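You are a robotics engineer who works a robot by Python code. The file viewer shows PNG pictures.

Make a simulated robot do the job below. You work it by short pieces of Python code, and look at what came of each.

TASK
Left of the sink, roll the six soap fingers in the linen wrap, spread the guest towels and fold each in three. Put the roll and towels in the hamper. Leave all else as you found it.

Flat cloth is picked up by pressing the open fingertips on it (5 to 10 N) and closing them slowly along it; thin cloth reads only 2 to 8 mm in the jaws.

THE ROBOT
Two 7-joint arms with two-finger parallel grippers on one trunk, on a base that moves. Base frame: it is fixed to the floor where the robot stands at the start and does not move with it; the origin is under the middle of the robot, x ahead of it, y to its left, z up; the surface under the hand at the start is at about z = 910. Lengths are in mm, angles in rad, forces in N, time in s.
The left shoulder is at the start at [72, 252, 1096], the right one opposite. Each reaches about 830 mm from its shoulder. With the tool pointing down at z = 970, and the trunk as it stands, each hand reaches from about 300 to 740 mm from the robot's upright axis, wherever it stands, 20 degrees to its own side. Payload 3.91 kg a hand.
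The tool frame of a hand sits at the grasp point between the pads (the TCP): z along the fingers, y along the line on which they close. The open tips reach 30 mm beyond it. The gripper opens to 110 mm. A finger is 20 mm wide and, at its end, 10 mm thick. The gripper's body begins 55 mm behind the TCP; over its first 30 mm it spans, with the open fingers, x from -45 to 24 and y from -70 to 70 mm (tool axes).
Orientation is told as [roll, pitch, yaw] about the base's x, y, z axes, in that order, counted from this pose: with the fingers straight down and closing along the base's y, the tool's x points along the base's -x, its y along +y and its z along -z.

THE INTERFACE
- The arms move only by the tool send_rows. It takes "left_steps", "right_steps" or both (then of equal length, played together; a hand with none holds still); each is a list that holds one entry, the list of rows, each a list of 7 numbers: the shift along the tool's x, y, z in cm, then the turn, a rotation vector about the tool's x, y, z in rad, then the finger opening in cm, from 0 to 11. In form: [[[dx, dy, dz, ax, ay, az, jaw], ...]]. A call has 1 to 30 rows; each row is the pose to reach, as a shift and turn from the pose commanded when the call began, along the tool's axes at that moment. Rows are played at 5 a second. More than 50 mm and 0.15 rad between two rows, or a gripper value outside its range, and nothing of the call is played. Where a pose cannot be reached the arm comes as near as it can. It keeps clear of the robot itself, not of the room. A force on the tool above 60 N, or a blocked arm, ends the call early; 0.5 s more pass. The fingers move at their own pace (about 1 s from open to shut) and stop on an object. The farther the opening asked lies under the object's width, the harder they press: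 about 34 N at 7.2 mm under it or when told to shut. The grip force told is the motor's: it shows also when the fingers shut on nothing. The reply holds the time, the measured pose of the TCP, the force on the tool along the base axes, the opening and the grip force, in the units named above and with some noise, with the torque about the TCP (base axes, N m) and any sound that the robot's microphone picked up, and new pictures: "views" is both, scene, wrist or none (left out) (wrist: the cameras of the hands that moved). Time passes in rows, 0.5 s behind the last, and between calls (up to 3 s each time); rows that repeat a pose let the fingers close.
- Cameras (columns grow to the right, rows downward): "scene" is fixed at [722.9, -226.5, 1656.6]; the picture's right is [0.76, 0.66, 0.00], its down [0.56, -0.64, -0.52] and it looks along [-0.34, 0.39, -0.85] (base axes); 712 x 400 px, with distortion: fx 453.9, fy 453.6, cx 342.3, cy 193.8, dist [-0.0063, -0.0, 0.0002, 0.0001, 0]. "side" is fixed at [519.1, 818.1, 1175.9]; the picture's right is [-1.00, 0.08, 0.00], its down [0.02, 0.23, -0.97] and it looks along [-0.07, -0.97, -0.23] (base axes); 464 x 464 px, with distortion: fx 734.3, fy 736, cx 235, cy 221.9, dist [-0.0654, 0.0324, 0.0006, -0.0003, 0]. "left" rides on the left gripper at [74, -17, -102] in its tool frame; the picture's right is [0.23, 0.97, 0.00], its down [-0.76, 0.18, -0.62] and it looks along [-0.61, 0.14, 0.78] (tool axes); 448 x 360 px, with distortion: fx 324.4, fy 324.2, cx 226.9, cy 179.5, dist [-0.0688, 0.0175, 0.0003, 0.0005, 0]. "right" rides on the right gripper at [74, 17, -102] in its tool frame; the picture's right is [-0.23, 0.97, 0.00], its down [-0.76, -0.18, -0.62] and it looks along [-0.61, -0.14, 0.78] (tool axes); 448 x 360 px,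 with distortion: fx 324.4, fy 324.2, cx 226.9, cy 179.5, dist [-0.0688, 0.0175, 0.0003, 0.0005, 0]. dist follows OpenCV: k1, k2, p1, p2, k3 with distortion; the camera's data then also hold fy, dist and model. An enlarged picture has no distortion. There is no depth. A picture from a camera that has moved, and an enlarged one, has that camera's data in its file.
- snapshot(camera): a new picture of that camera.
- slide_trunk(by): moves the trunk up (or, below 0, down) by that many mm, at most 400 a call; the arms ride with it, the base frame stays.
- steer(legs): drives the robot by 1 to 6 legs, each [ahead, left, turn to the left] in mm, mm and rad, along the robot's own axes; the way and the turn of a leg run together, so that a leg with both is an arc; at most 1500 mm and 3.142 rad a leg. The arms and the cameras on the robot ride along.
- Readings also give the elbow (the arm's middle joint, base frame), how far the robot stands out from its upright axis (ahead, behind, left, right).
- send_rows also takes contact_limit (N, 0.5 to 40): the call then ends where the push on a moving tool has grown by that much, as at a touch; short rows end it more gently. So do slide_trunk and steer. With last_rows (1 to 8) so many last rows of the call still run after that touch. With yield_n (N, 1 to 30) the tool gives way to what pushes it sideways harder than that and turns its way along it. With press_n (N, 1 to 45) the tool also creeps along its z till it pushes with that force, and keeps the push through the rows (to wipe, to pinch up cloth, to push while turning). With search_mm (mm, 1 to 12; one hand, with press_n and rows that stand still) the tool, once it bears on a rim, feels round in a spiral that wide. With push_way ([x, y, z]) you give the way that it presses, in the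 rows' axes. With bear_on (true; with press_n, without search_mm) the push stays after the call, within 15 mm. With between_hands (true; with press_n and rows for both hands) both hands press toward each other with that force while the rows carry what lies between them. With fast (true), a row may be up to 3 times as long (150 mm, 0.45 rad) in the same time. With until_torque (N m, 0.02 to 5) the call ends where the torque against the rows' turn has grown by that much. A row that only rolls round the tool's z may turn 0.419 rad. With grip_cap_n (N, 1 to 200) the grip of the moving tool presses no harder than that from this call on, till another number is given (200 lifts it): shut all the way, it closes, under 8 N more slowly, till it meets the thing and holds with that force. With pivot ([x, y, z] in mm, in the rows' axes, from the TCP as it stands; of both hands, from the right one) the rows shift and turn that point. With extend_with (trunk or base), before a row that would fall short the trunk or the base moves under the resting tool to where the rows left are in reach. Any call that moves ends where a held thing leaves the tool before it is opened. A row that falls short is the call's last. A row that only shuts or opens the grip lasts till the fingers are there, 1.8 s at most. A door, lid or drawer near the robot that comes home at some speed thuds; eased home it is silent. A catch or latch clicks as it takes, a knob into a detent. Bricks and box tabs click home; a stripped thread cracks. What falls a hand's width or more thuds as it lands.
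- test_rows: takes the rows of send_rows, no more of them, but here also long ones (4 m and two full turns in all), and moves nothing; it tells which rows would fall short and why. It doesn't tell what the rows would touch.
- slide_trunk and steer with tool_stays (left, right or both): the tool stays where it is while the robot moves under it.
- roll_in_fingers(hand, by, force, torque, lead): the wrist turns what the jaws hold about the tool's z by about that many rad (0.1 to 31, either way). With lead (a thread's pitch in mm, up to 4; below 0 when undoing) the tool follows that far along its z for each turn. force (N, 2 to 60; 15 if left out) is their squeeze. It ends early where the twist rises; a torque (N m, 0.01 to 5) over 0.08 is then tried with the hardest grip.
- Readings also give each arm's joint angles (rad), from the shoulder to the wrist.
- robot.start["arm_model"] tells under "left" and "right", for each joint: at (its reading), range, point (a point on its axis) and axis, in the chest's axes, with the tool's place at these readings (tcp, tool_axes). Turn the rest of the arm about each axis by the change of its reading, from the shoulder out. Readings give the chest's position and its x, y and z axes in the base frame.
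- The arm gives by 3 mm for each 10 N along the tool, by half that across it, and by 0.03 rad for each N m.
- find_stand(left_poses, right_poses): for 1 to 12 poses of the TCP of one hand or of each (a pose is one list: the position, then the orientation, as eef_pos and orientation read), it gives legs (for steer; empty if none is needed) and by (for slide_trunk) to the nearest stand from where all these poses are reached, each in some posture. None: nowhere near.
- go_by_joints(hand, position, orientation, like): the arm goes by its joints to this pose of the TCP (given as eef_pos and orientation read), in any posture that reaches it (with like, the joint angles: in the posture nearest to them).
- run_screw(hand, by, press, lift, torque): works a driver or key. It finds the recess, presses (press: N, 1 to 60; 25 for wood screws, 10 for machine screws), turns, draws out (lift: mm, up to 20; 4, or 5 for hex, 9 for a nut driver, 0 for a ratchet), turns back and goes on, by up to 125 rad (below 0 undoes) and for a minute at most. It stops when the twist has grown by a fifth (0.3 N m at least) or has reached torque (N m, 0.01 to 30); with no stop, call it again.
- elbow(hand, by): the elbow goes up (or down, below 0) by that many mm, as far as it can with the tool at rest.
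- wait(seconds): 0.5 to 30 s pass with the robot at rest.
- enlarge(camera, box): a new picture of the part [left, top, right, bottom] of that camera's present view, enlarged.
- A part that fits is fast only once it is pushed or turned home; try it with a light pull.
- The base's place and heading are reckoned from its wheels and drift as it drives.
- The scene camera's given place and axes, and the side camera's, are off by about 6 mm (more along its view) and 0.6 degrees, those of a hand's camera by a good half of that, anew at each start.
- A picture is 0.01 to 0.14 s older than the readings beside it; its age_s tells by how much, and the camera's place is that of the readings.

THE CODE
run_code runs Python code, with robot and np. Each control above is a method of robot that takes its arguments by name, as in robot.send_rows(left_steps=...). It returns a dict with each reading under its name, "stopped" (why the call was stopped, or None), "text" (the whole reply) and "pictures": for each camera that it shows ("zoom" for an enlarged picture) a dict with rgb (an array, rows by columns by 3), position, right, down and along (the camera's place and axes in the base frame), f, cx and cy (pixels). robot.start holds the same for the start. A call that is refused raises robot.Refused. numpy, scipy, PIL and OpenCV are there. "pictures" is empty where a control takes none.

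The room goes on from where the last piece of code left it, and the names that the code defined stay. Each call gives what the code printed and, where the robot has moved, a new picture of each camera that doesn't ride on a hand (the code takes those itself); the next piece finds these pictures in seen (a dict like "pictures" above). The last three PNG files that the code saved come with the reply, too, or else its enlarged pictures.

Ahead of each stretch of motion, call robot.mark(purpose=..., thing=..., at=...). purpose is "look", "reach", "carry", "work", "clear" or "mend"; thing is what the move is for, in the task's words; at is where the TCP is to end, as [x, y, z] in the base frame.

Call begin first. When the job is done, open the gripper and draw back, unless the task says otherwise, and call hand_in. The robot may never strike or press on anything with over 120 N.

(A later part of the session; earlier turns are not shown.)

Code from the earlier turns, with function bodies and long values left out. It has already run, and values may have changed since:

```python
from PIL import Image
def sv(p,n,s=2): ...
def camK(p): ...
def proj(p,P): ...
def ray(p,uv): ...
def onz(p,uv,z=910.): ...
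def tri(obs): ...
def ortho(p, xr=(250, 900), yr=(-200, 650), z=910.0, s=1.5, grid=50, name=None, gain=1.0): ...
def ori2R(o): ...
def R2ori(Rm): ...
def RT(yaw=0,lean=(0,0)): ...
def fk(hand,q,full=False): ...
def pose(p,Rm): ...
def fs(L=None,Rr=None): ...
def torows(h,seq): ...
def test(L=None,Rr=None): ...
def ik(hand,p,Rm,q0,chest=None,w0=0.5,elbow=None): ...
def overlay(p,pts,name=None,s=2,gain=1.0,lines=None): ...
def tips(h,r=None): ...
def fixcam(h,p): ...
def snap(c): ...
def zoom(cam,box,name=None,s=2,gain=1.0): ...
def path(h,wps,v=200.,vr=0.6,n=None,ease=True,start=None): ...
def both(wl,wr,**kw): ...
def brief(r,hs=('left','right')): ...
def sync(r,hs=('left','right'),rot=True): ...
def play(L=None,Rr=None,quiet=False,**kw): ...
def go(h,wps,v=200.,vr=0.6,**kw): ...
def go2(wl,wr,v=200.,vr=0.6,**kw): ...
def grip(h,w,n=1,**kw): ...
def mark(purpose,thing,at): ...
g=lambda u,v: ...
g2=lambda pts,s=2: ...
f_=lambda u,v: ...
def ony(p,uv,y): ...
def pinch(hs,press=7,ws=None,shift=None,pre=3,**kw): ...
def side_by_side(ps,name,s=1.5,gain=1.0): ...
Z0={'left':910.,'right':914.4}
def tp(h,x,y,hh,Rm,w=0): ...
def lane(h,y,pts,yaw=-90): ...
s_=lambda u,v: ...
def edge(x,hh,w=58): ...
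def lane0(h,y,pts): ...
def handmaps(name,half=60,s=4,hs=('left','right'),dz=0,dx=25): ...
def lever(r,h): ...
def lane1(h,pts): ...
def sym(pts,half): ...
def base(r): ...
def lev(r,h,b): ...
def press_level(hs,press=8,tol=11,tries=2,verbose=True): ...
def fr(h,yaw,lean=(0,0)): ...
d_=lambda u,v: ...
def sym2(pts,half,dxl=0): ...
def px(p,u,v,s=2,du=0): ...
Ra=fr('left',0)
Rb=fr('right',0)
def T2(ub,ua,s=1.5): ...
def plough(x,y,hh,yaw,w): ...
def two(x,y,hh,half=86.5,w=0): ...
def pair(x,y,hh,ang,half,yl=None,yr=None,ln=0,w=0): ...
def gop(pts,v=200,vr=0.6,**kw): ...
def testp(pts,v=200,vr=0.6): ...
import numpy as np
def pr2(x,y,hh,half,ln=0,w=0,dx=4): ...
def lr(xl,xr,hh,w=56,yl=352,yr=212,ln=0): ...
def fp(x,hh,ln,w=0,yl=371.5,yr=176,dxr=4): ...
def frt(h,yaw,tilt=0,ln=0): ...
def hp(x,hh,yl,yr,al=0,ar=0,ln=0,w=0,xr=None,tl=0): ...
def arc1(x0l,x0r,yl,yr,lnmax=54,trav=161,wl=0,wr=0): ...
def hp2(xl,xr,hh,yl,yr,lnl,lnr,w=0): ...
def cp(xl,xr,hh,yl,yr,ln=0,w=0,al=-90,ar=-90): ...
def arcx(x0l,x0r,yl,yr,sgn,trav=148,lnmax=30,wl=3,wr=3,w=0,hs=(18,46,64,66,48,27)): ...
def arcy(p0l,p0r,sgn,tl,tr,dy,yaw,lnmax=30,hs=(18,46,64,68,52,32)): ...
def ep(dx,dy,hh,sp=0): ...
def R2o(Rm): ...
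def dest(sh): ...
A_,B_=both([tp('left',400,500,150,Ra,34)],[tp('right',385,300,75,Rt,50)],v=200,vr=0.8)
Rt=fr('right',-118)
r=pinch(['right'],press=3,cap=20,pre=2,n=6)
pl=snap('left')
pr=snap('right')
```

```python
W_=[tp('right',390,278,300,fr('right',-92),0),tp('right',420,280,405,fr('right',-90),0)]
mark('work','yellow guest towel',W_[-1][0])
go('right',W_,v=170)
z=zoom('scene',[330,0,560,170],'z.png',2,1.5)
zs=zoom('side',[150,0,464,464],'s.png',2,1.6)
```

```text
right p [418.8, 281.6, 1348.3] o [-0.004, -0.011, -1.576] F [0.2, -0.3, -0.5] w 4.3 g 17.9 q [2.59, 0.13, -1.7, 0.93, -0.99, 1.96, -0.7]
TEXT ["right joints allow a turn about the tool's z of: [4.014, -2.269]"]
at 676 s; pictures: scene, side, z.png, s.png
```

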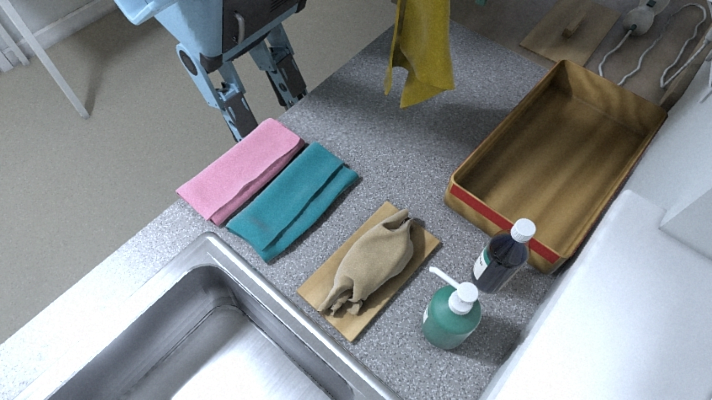

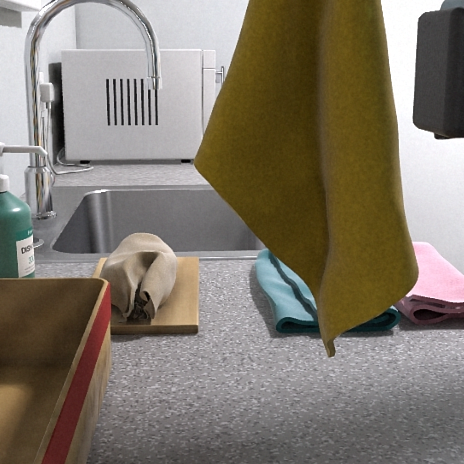

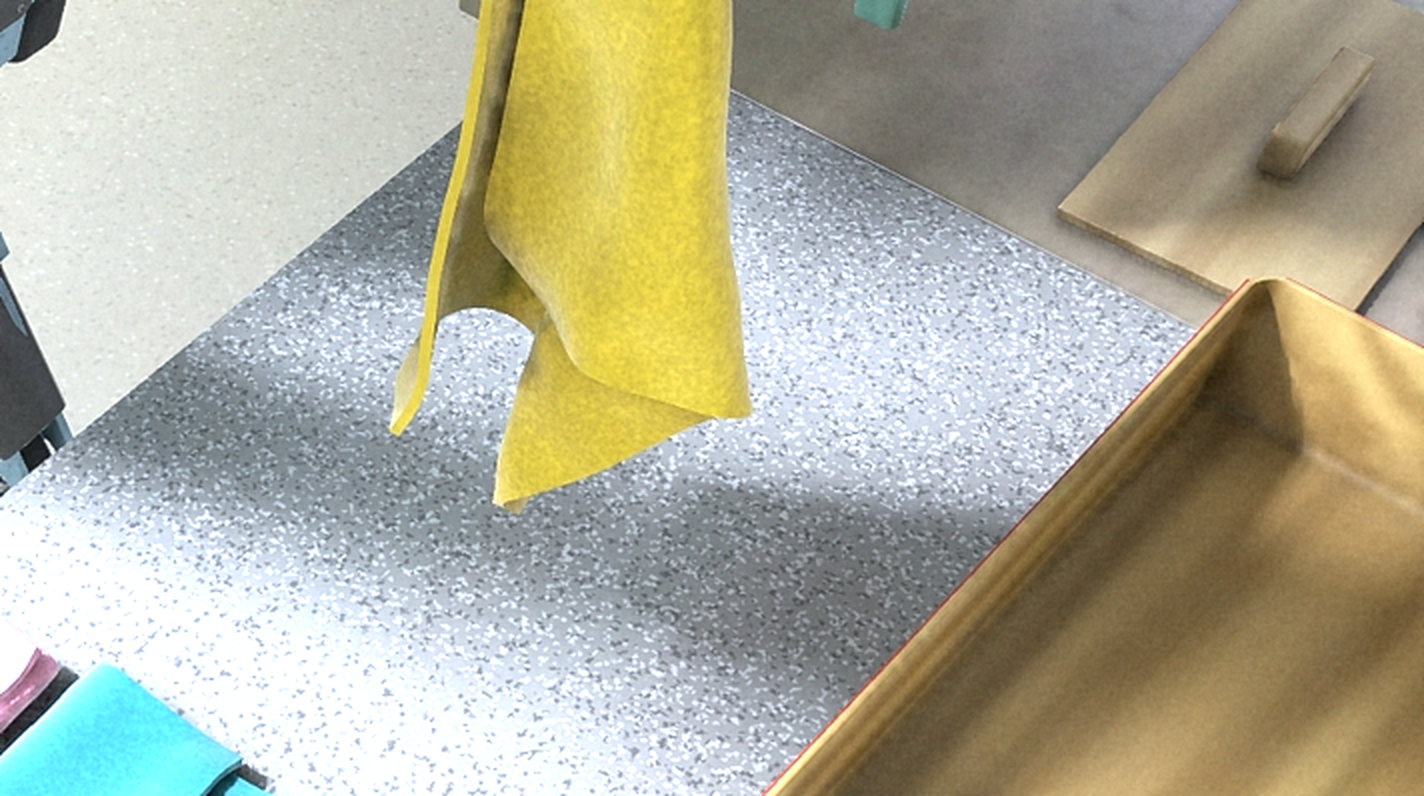

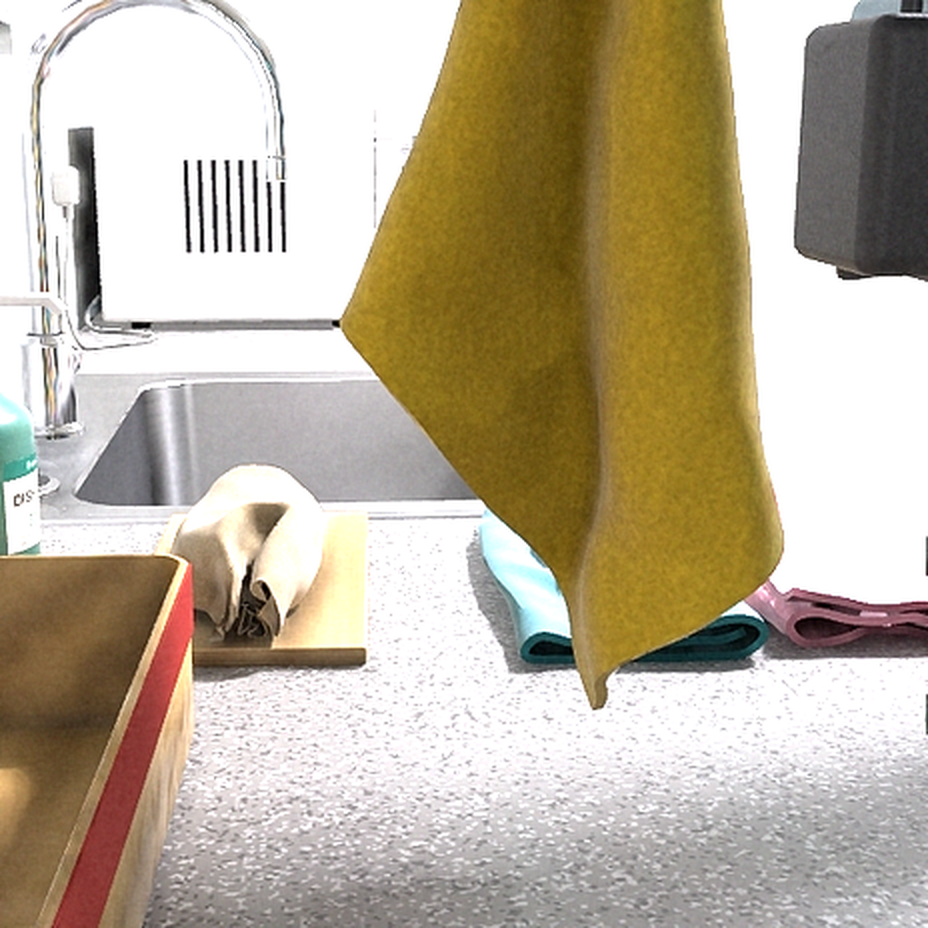

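```python
def T2(a,b): return tri([(z,(a[0]/2,a[1]/2)),(zs,(b[0]/2,b[1]/2))])
for nm,a,b in (('H',(512,510),(598,708)),('P1',(750,415),(341,325)),('P2',(580,370),(341,325)),('P3',(487,225),(341,325)),('F',(400,435),(780,560)),('F2',(400,435),(770,585))): print(nm,T2(a,b))
pr=snap('right'); Image.fromarray(np.clip(pr['rgb']*1.2,0,255).astype(np.uint8)).resize((896,720),Image.LANCZOS).save('r.png')
z3=zoom('scene',[375,0,475,115],'z.png',2,1.8)
```

```text
H (array([414.6 , 323.18, 961.87]), [9.104166021736246, 9.104166021736338])
P1 (array([ 510.72,  306.31, 1100.83]), [4.823529580106605, 4.82352958010663])
P2 (array([ 485.46,  269.72, 1107.1 ]), [32.36986834219327, 32.36986834219333])
P3 (array([ 461.36,  275.64, 1124.94]), [61.50818071100241, 61.508180711002204])
F (array([ 355.31,  299.65, 1002.7 ]), [6.553254585210655, 6.5532545852106505])
F2 (array([356.18, 302.86, 995.95]), [2.497741565173537, 2.4977415651735617])
at 680 s; pictures: r.png, z.png
```

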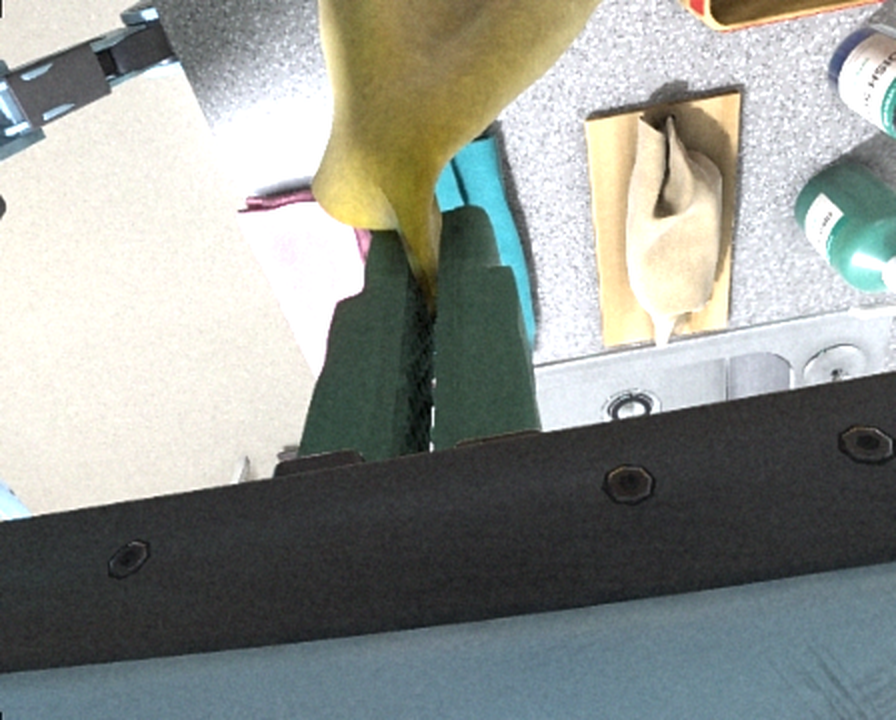

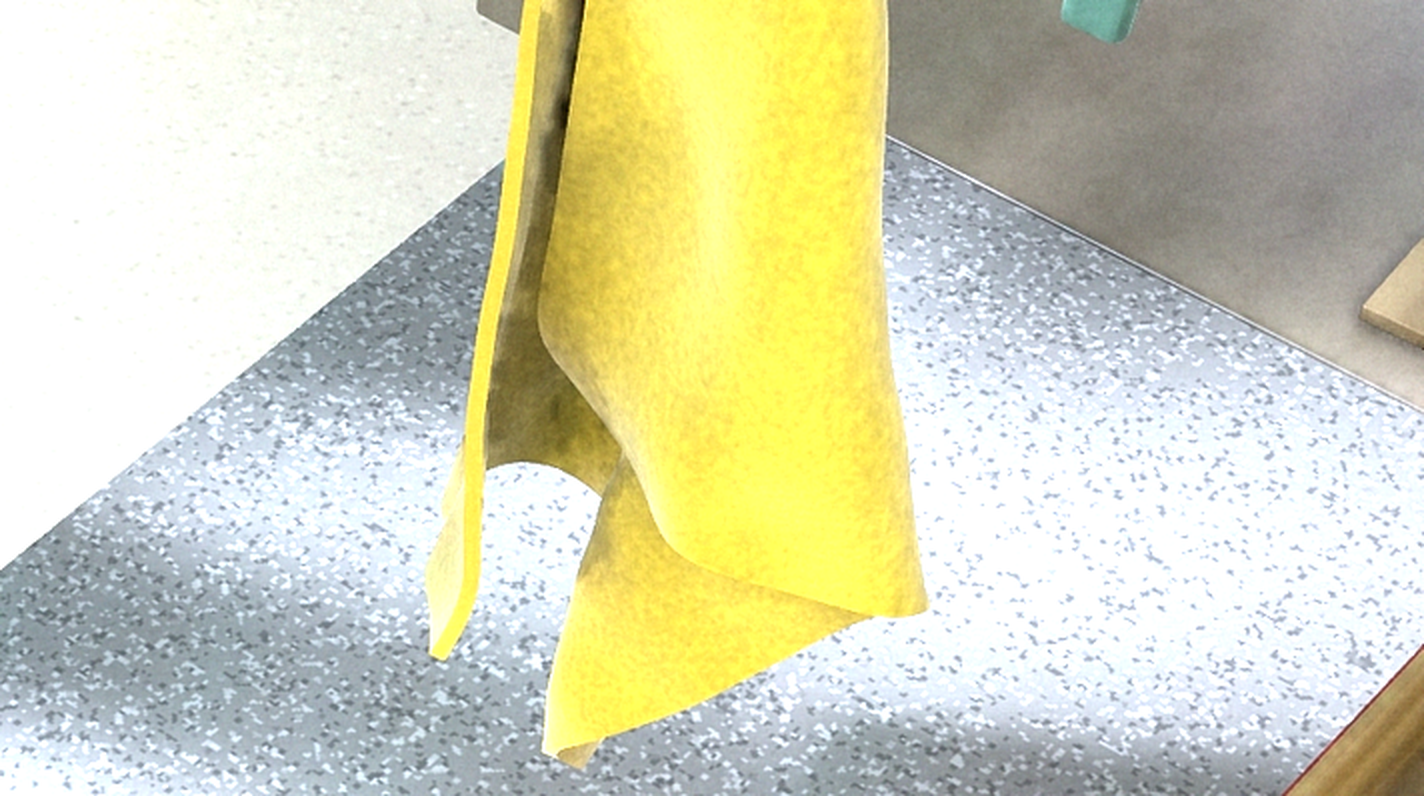

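```python
def sp(near,y,hh,ly=0,w=0,xn=237,xf=443,yaw=0):
    xl,xr=(xn,xf) if near=='left' else (xf,xn)
    return (tp('left',xl,y,hh,fr('left',yaw,(0,ly)),w),tp('right',xr+6,y,hh,fr('right',yaw,(0,ly)),w))
def rt(seq): 
    return test([p[0] for p in seq],[p[1] for p in seq])[:420]
side=(tp('left',330,480,100,Ra,0),tp('right',340,230,100,Rb,0))
f1=[side,sp('right',235,60),sp('right',215,3,-2),sp('right',280,62,10),sp('right',378,27,30)]
print('f1',rt(f1))
f2=[side,sp('left',480,60),sp('left',512,3,2),sp('left',445,62,-10),sp('left',347,30,-30)]
print('f2',rt(f2))
print(np.round(fr('left',0,(0,30))[:,2],2))
```

```text
f1 left hand would fall short: row 3 (row 3: the arm would meet the robot's body; short by 41.0 mm and 0.017 rad; another posture of the arm reaches the last pose; with extend_with the robot looks for a place from which the rows are in reach)
f2 right hand would fall short: row 2, 3 (row 2: the arm would meet the robot's body; short by 7.0 mm and 0.0 rad; another posture of the arm reaches the last pose; with extend_with the robot looks for a place from which the rows are in reach)
[ 0.   -0.48 -0.88]
at 680 s; pictures: scene, side
```

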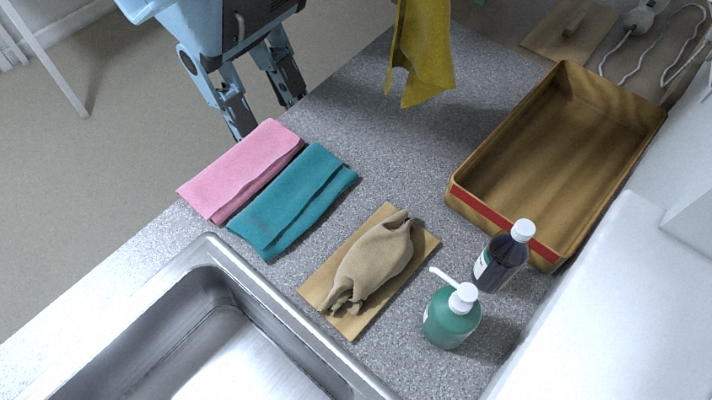

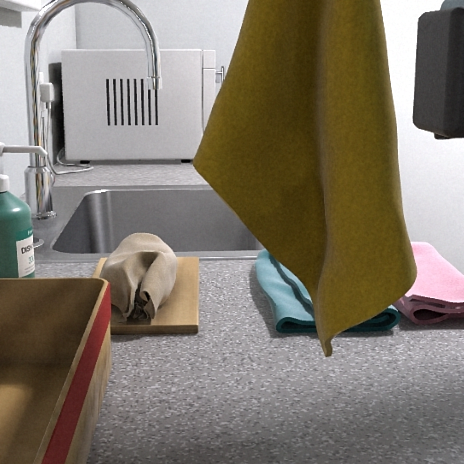

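```python
R180=fr('right',-180)
W1=[tp('right',440,310,405,fr('right',-135),0),tp('right',455,335,395,R180,0)]
W2=[tp('right',450,335,352,R180,0),tp('right',400,325,295,R180,0),tp('right',320,310,222,R180,0),tp('right',240,300,165,R180,0)]
s1=path('right',W1,v=120,vr=0.6); print(len(s1),test(None,s1)[:300])
s2=path('right',W1+W2,v=150,vr=0.8); print(len(s2),test(None,s2[:30])[:400])
```

```text
15 right hand would fall short: row 14, 15 (row 14: the arm would meet the robot's body; short by 3.0 mm and 0.07 rad; the last pose is in reach with the trunk moved by 50.0 mm; with extend_with the robot looks for a place from which the rows are in reach)
24 right hand would fall short: row 10, 11 (row 10: the arm would meet the robot's body; short by 4.0 mm and 0.105 rad; another posture of the arm reaches the last pose; with extend_with the robot looks for a place from which the rows are in reach)
at 680 s; pictures: scene, side
```

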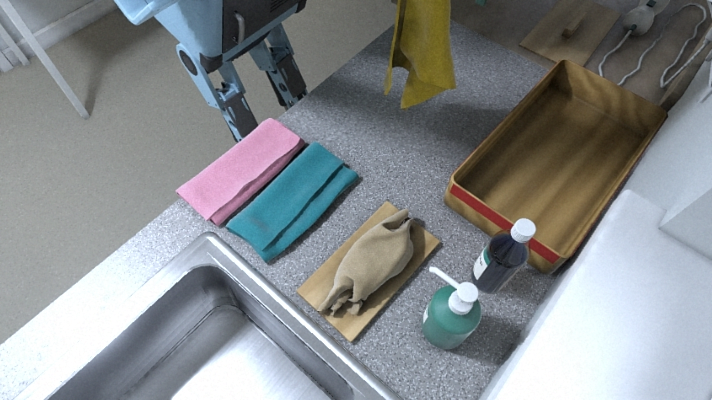

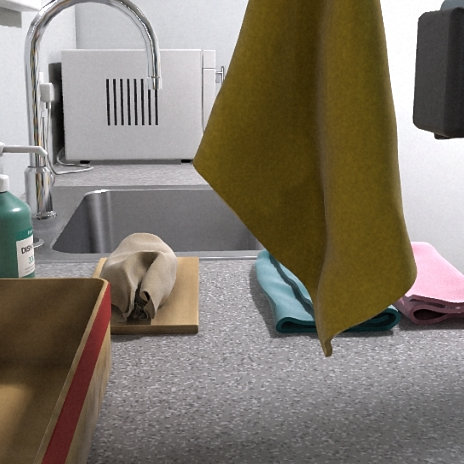

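```python
W1=[tp('right',438,296,400,fr('right',-135),0),tp('right',452,312,385,R180,0)]
W2=[tp('right',448,312,350,R180,0),tp('right',400,310,295,R180,0),tp('right',320,303,222,R180,0),tp('right',240,295,165,R180,0)]
s1=path('right',W1,v=120,vr=0.55); t1=test(None,s1); print(len(s1),t1[:300])
s2=path('right',W1+W2,v=150,vr=0.8); print(len(s2),test(None,s2[:30])[:400])
if t1.startswith('every'):
    mark('work','yellow guest towel',W1[-1][0])
    play(None,s1)
z=zoom('scene',[330,0,560,170],'z.png',2,1.5)
zs=zoom('side',[100,0,464,464],'s.png',2,1.6)
```

```text
16 every row is in reach
24 every row is in reach
right p [451.6, 313.7, 1328.3] o [0.014, 0.002, 3.136] F [-0.1, -0.5, -0.4] w 4.3 g 18.7 q [2.58, -0.04, -1.88, 0.68, -0.9, 1.9, 0.73]
TEXT ["right joints allow a turn about the tool's z of: [2.443, -3.665]"]
at 687 s; pictures: scene, side, z.png, s.png
```

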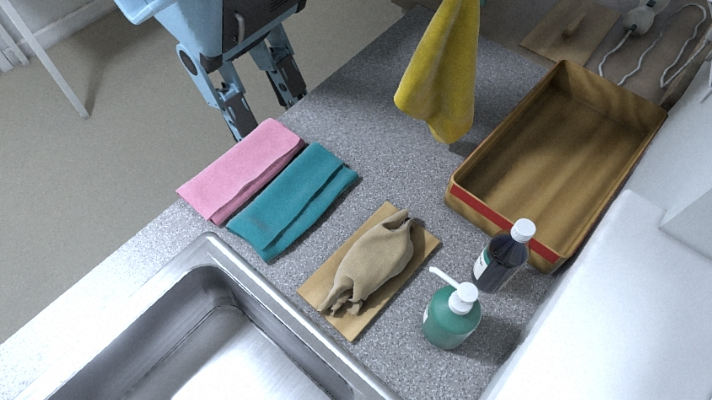

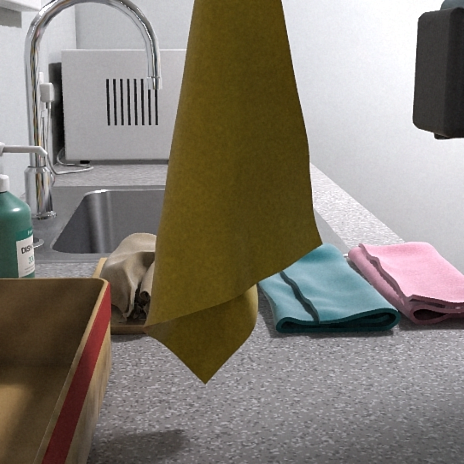

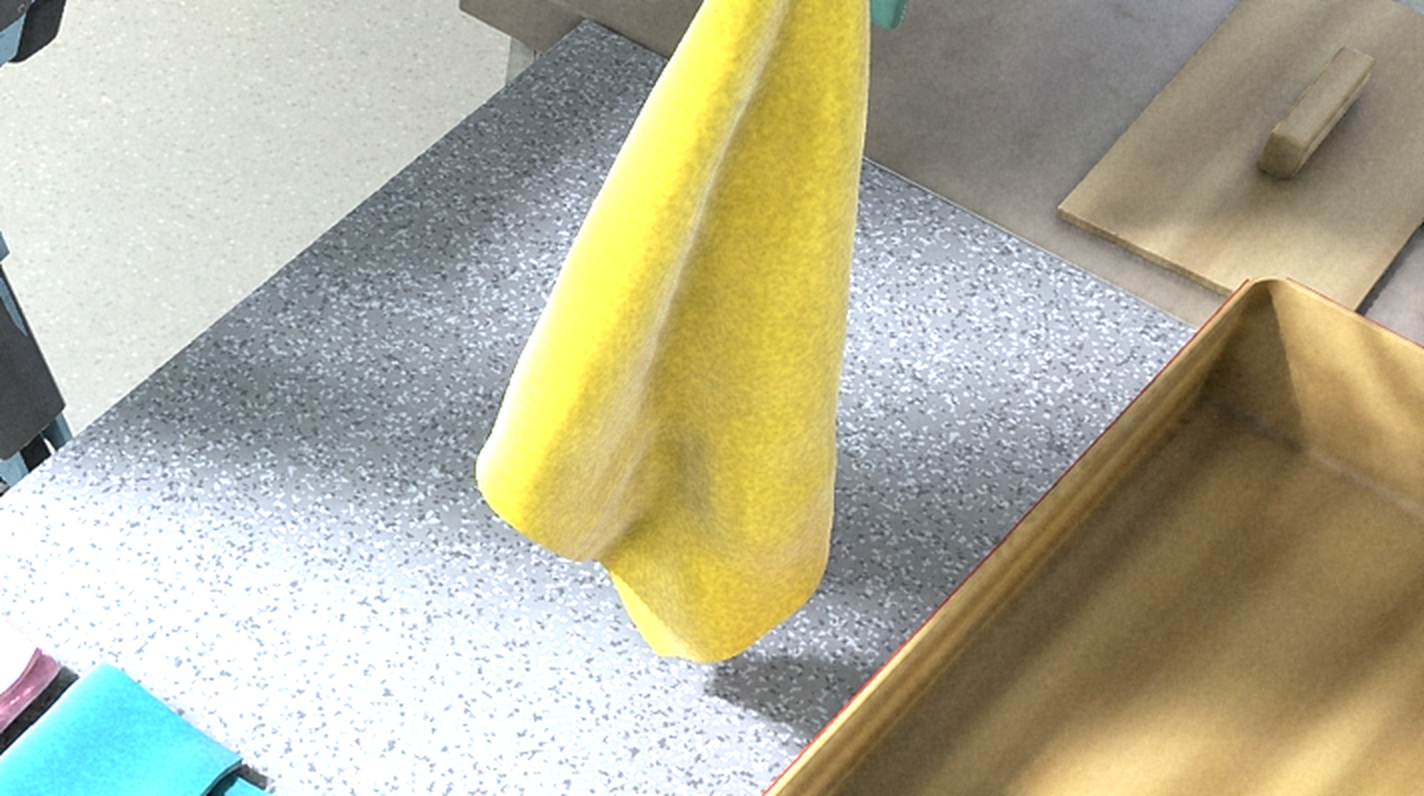

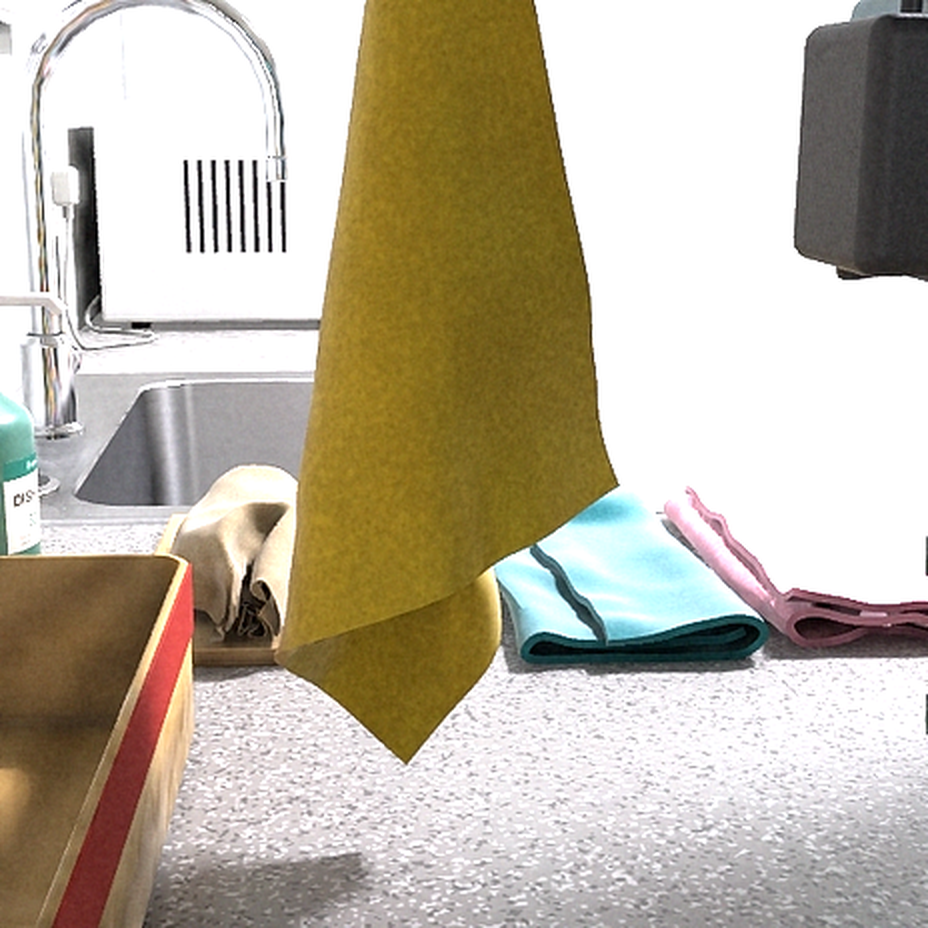

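```python
Rf=fr('left',0,(-50,0))
W_=[tp('left',365,480,150,fr('left',0,(-25,0)),50),tp('left',345,385,125,Rf,60)]
s1=path('left',W_,v=160,vr=0.6); print(test(s1,None)[:300])
mark('reach','yellow guest towel',W_[-1][0])
play(s1,None)
pl=snap('left'); Image.fromarray(np.clip(pl['rgb']*1.3,0,255).astype(np.uint8)).resize((896,720),Image.LANCZOS).save('l.png')
z=zoom('scene',[330,0,560,170],'z.png',2,1.5)
zs=zoom('side',[100,0,464,464],'s.png',2,1.6)
```

```text
every row is in reach
left p [322.3, 384.1, 1054.4] o [0.028, -0.871, -0.019] F [0.3, 0.5, -0.9] w 59.1 g 0.0 q [2.3, 0.18, -1.97, 2.31, 0.91, -1.58, 2.22]
TEXT ["left joints allow a turn about the tool's z of: [2.269, -1.222]"]
at 692 s; pictures: scene, side, l.png, z.png, s.png
```

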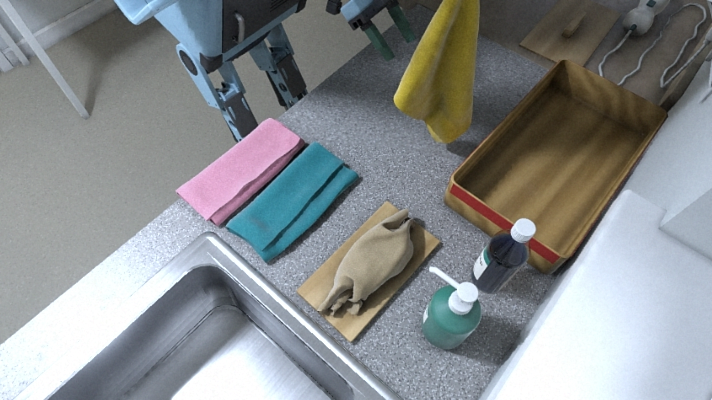

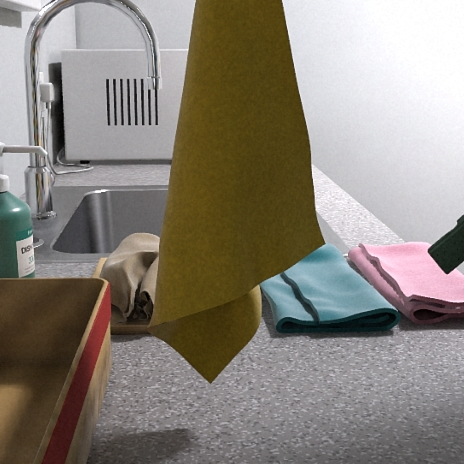

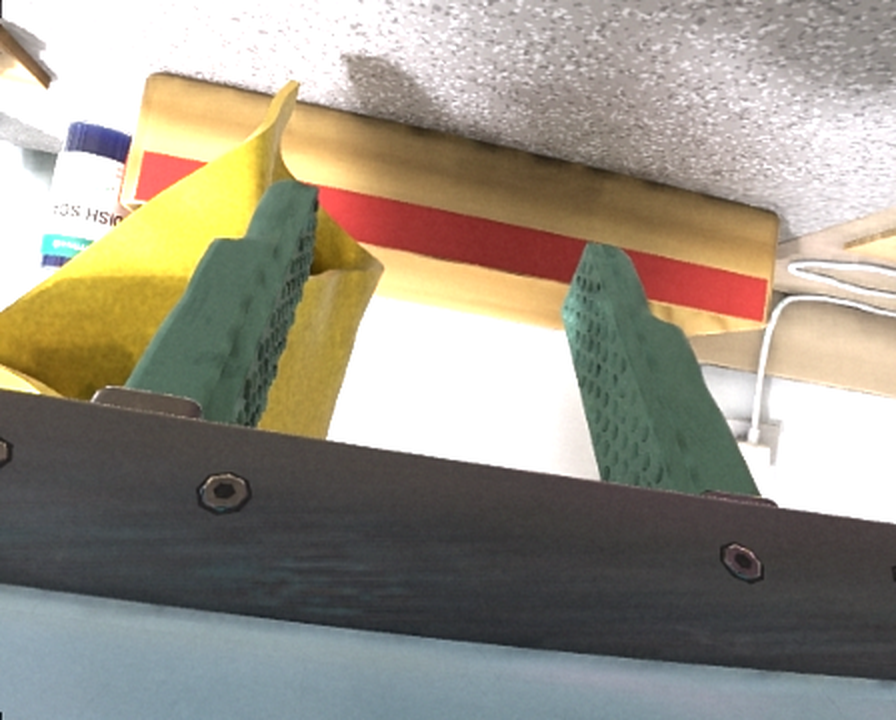

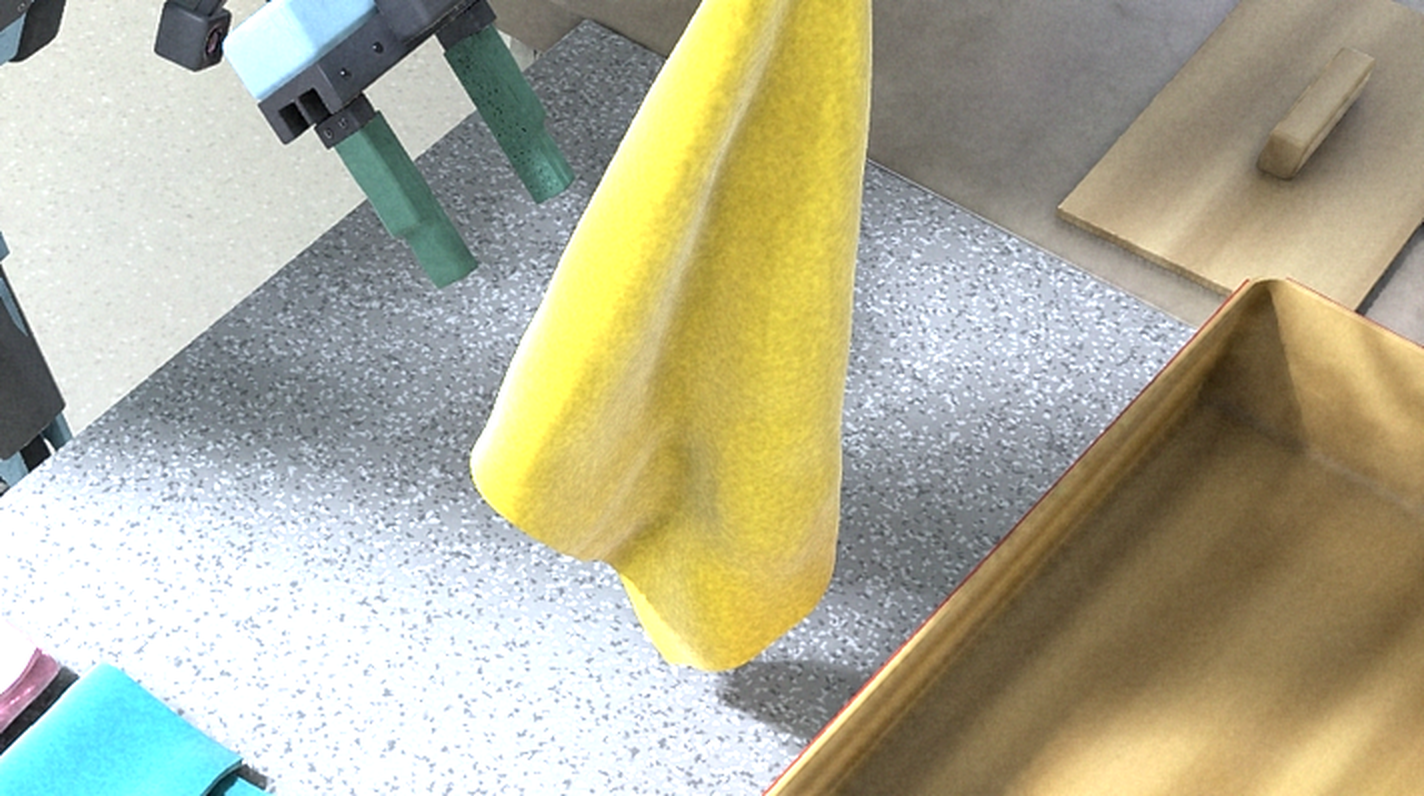

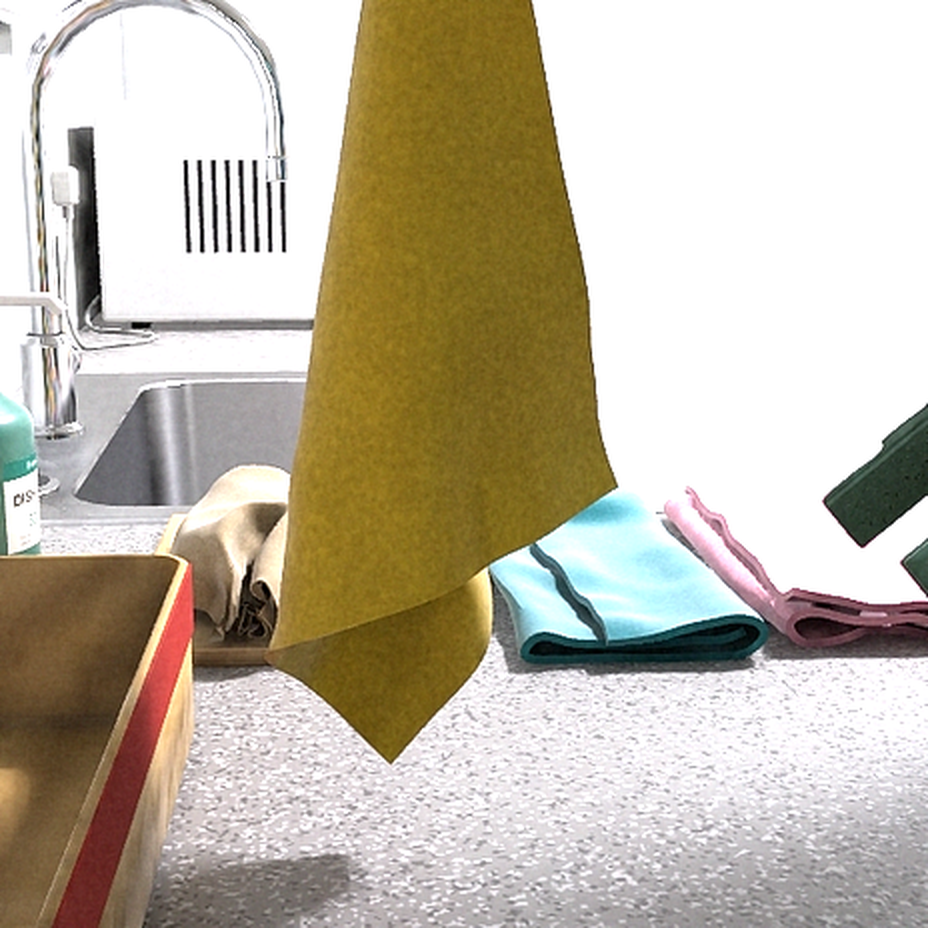

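```python
for nm,a,b in (('lobe',(383,266),(272,652)),('H',(295,82),(390,763))): print(nm,tri([(pl,(a[0]/2,a[1]/2)),(zs,(b[0]/2,b[1]/2))]))
g=tips('right').mean(0)
for y in (260,280,300,320,340,360):
    P=ony(zs,(617/2,488/2),y)[0]; print(y,np.round(P,1),round(np.linalg.norm(P-g),1),np.round(proj(pl,P[None])[0]*2),np.round(proj(z,P[None])[0]*2))
zl=zoom('left',[40,40,220,220],'l.png',2,1.4)
```

```text
lobe (array([ 539.97,  374.13, 1006.17]), [2.6217368337907394, 2.6217368337906963])
H (array([499.84, 318.6 , 937.09]), [0.3926217163240426, 0.3926217163240764])
260 [ 405.3  260.  1025. ] 282.3 [ 25. 185.] [431. 498.]
280 [ 409.3  280.  1030.4] 273.2 [ 94. 217.] [471. 465.]
300 [ 413.4  300.  1035.8] 265.5 [159. 248.] [511. 432.]
320 [ 417.5  320.  1041.2] 259.3 [222. 277.] [551. 399.]
340 [ 421.6  340.  1046.6] 254.8 [282. 304.] [591. 367.]
360 [ 425.7  360.  1052. ] 251.9 [338. 331.] [630. 335.]
at 692 s; pictures: l.png
```

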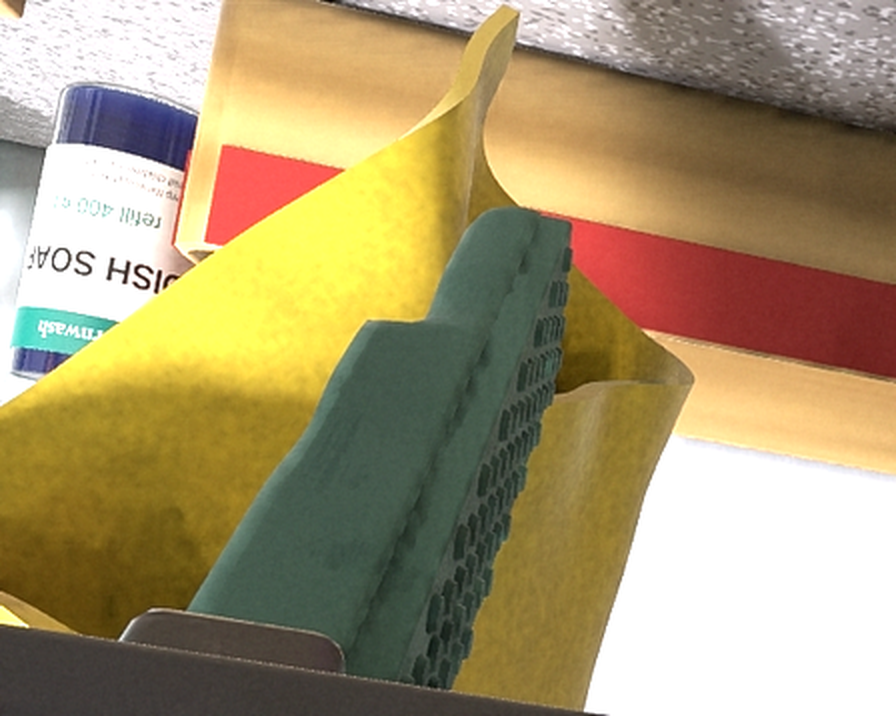

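```python
g0=np.array([413,285,1317.]); g1=np.array([446,317,1298.])
for y in (310,320,330,340):
    P=ony(zs,(617/2,488/2),y)[0]; d=P-g1; P0=g0+np.array([-d[1],d[0],d[2]]); print(y,np.round(P0),np.round(proj(z,P0[None])[0]*2))
for nm,P in (('lobe',np.array([540,374,1006.])),('H',np.array([500,319,937.]))):
    d=P-g1; P0=g0+np.array([-d[1],d[0],d[2]]); print(nm,np.round(P0),np.round(proj(z,P0[None])[0]*2),round(np.linalg.norm(d)))
pr=snap('right'); Image.fromarray(np.clip(pr['rgb']*1.2,0,255).astype(np.uint8)).resize((896,720),Image.LANCZOS).save('r.png')
zs2=zoom('side',[200,130,360,330],'s.png',2,2.0)
```

```text
310 [ 420.  254. 1058.] [459. 466.]
320 [ 410.  256. 1060.] [442. 446.]
330 [ 400.  259. 1063.] [425. 425.]
340 [ 390.  261. 1066.] [409. 404.]
lobe [ 356.  379. 1025.] [512. 282.] 312
H [411. 339. 956.] [540. 510.] 365
at 692 s; pictures: r.png, s.png
```

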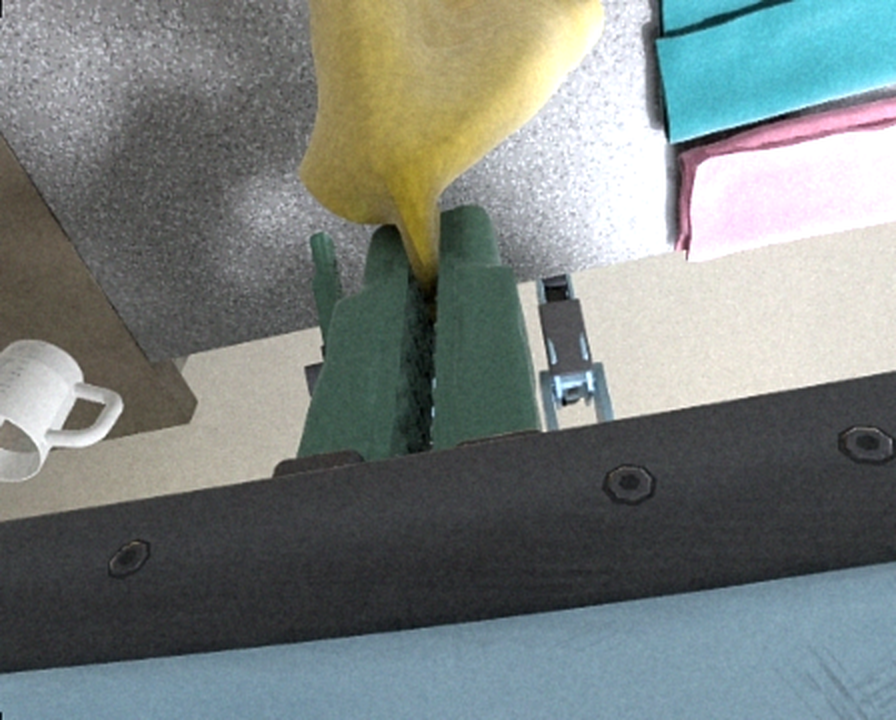

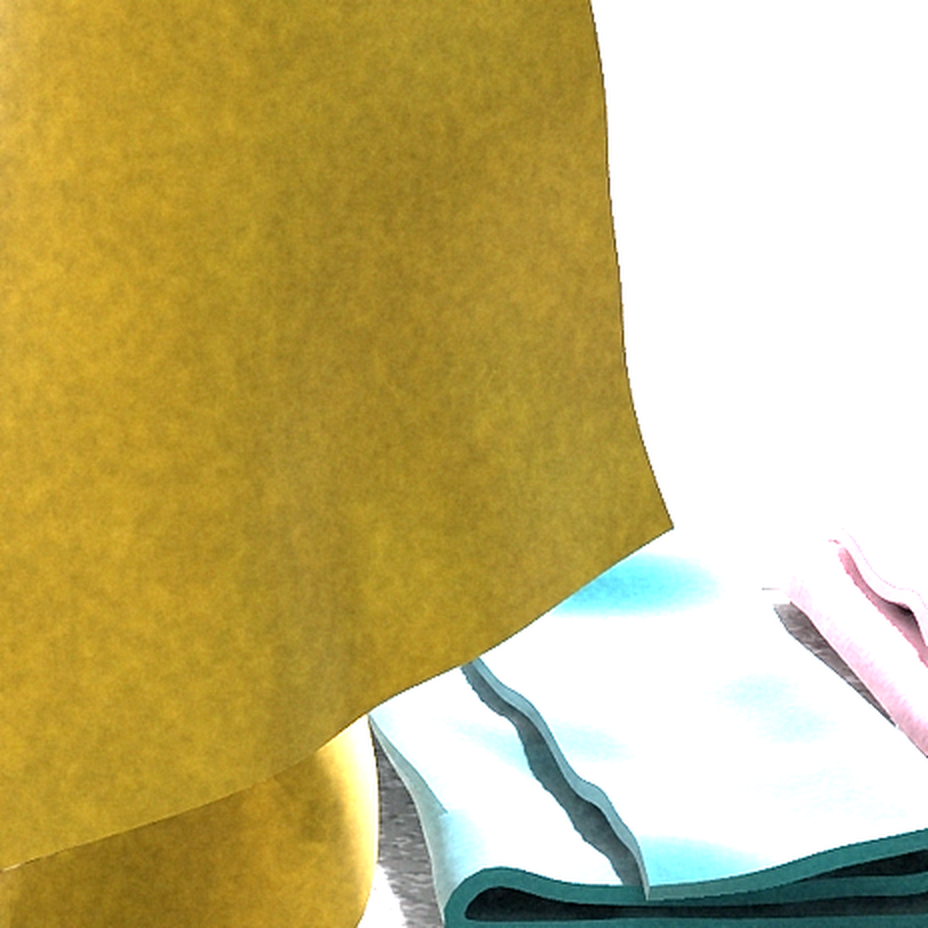

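```python
Rf=frt('left',16,0,-58)
W_=[tp('left',380,317,152,Rf,50)]
s1=path('left',W_,v=110,vr=0.6); t=test(s1,None); print(t[:300])
mark('reach','yellow guest towel',W_[-1][0])
if t.startswith('every'): play(s1,None)
pl=snap('left'); Image.fromarray(np.clip(pl['rgb']*1.3,0,255).astype(np.uint8)).resize((896,720),Image.LANCZOS).save('l.png')
zs=zoom('side',[200,130,420,350],'s.png',2,1.8); print(tips('left'))
```

```text
every row is in reach
left p [356.1, 309.2, 1078.0] o [0.033, -1.014, 0.257] F [0.7, 0.4, -1.2] w 50.3 g 0.0 q [2.28, -0.13, -1.91, 1.91, 1.06, -1.78, 2.3]
TEXT ["left joints allow a turn about the tool's z of: [0.873, -0.873]"]
[[ 368.29  339.42 1054.1 ]
 [ 382.43  291.15 1053.23]
 [ 378.51  342.1  1071.08]
 [ 392.65  293.84 1070.21]]
at 694 s; pictures: scene, side, l.png, s.png
```

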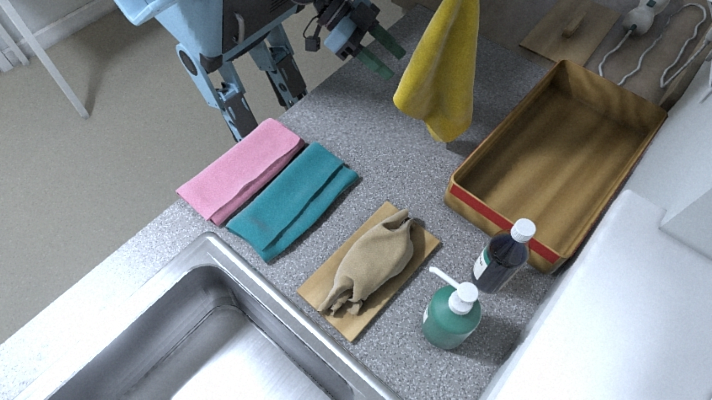

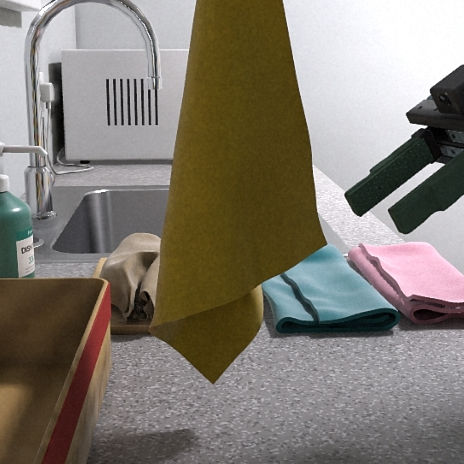

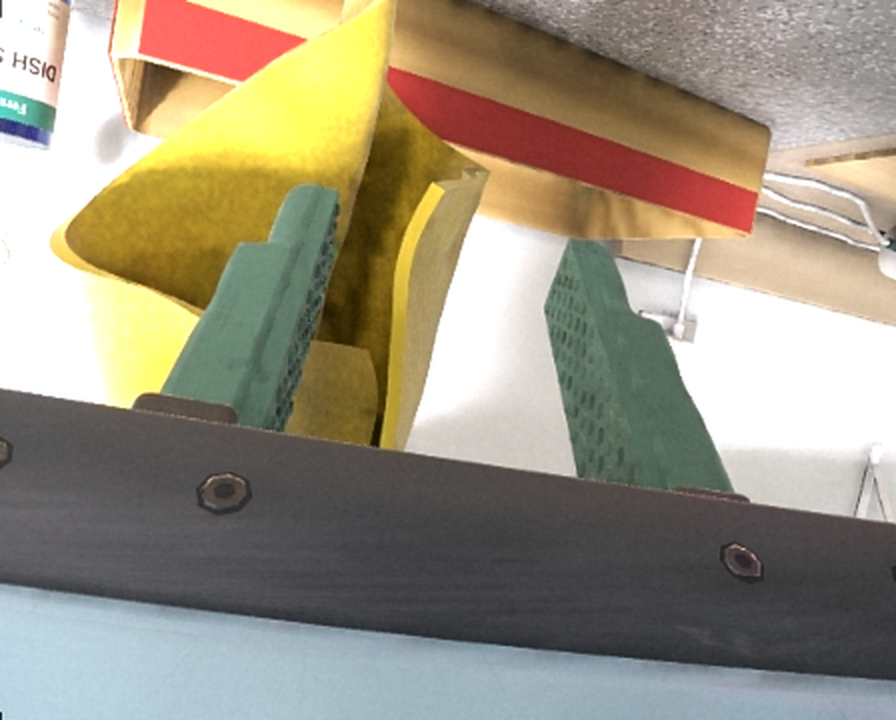

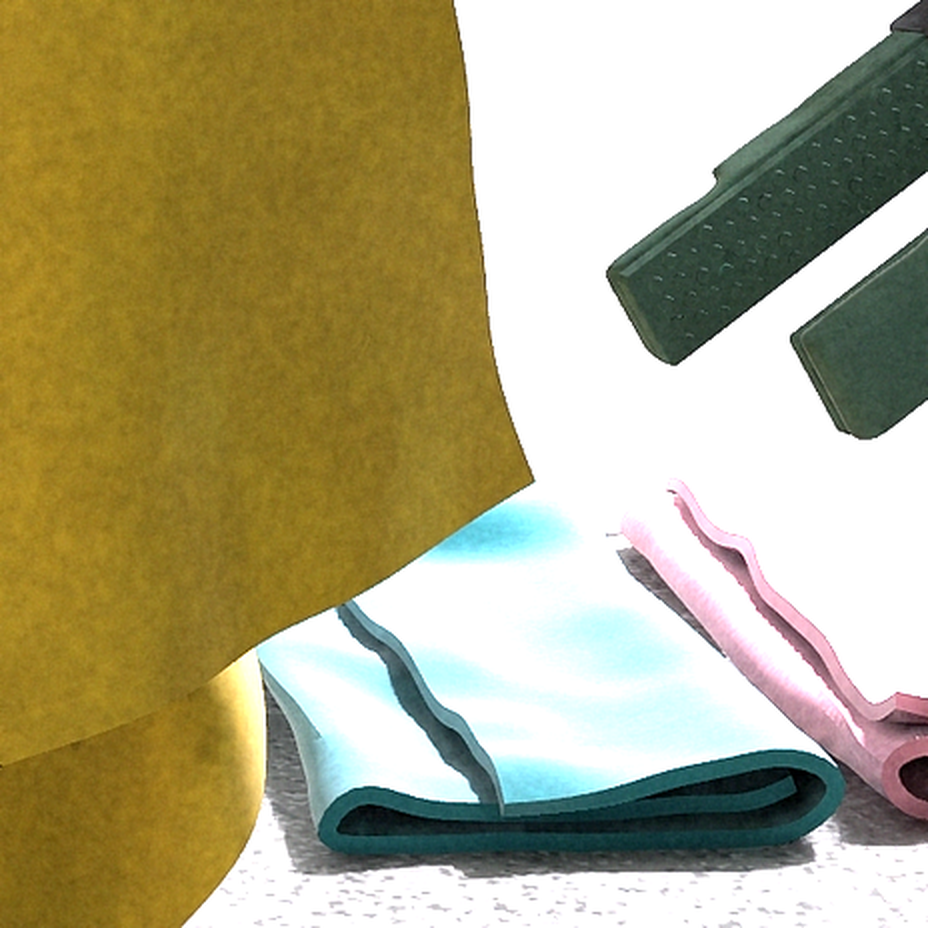

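```python
F_,e=tri([(pl,(437/2,186/2)),(zs,(535/2,482/2))]); print(F_,e)
T=tips('left'); print(np.round(proj(zs,T)*2))
print(tri([(pl,(403/2,258/2)),(zs,(492/2,345/2))]))
print(tri([(pl,(472/2,172/2)),(zs,(330/2,610/2))]))
```

```text
[ 416.16  323.55 1041.97] [0.10862260485058374, 0.10862260485032439]
[[846. 430.]
 [688. 371.]
 [794. 333.]
 [638. 281.]]
(array([ 423.2 ,  319.44, 1064.05]), [0.8183048265293131, 0.8183048265293993])
(array([ 454.15,  349.37, 1028.4 ]), [0.12195561810003769, 0.1219556181000477])
at 694 s; pictures: none, as the robot has not moved
```

```python
W_=[tp('left',408,322,146,Rf,40),tp('left',434,328.5,131,Rf,34)]
mark('reach','yellow guest towel',W_[-1][0])
s1=path('left',W_,v=70); c=s1[-1]; s1+= [(c[0],c[1],18),(c[0],c[1],0),(c[0],c[1],0),(c[0],c[1],0)]
play(s1,None,grip_cap_n=20)
pl=snap('left'); Image.fromarray(np.clip(pl['rgb']*1.3,0,255).astype(np.uint8)).resize((896,720),Image.LANCZOS).save('l.png')
zs=zoom('side',[160,130,420,390],'s.png',2,1.8)
```

```text
left p [410.4, 320.6, 1056.8] o [0.035, -1.016, 0.253] F [0.4, 0.3, -1.0] w 3.0 g 19.7 q [2.23, -0.09, -2.0, 1.79, 0.96, -1.66, 2.22]
TEXT ["left joints allow a turn about the tool's z of: [1.222, -1.222]"]
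at 698 s; pictures: scene, side, l.png, s.png
```

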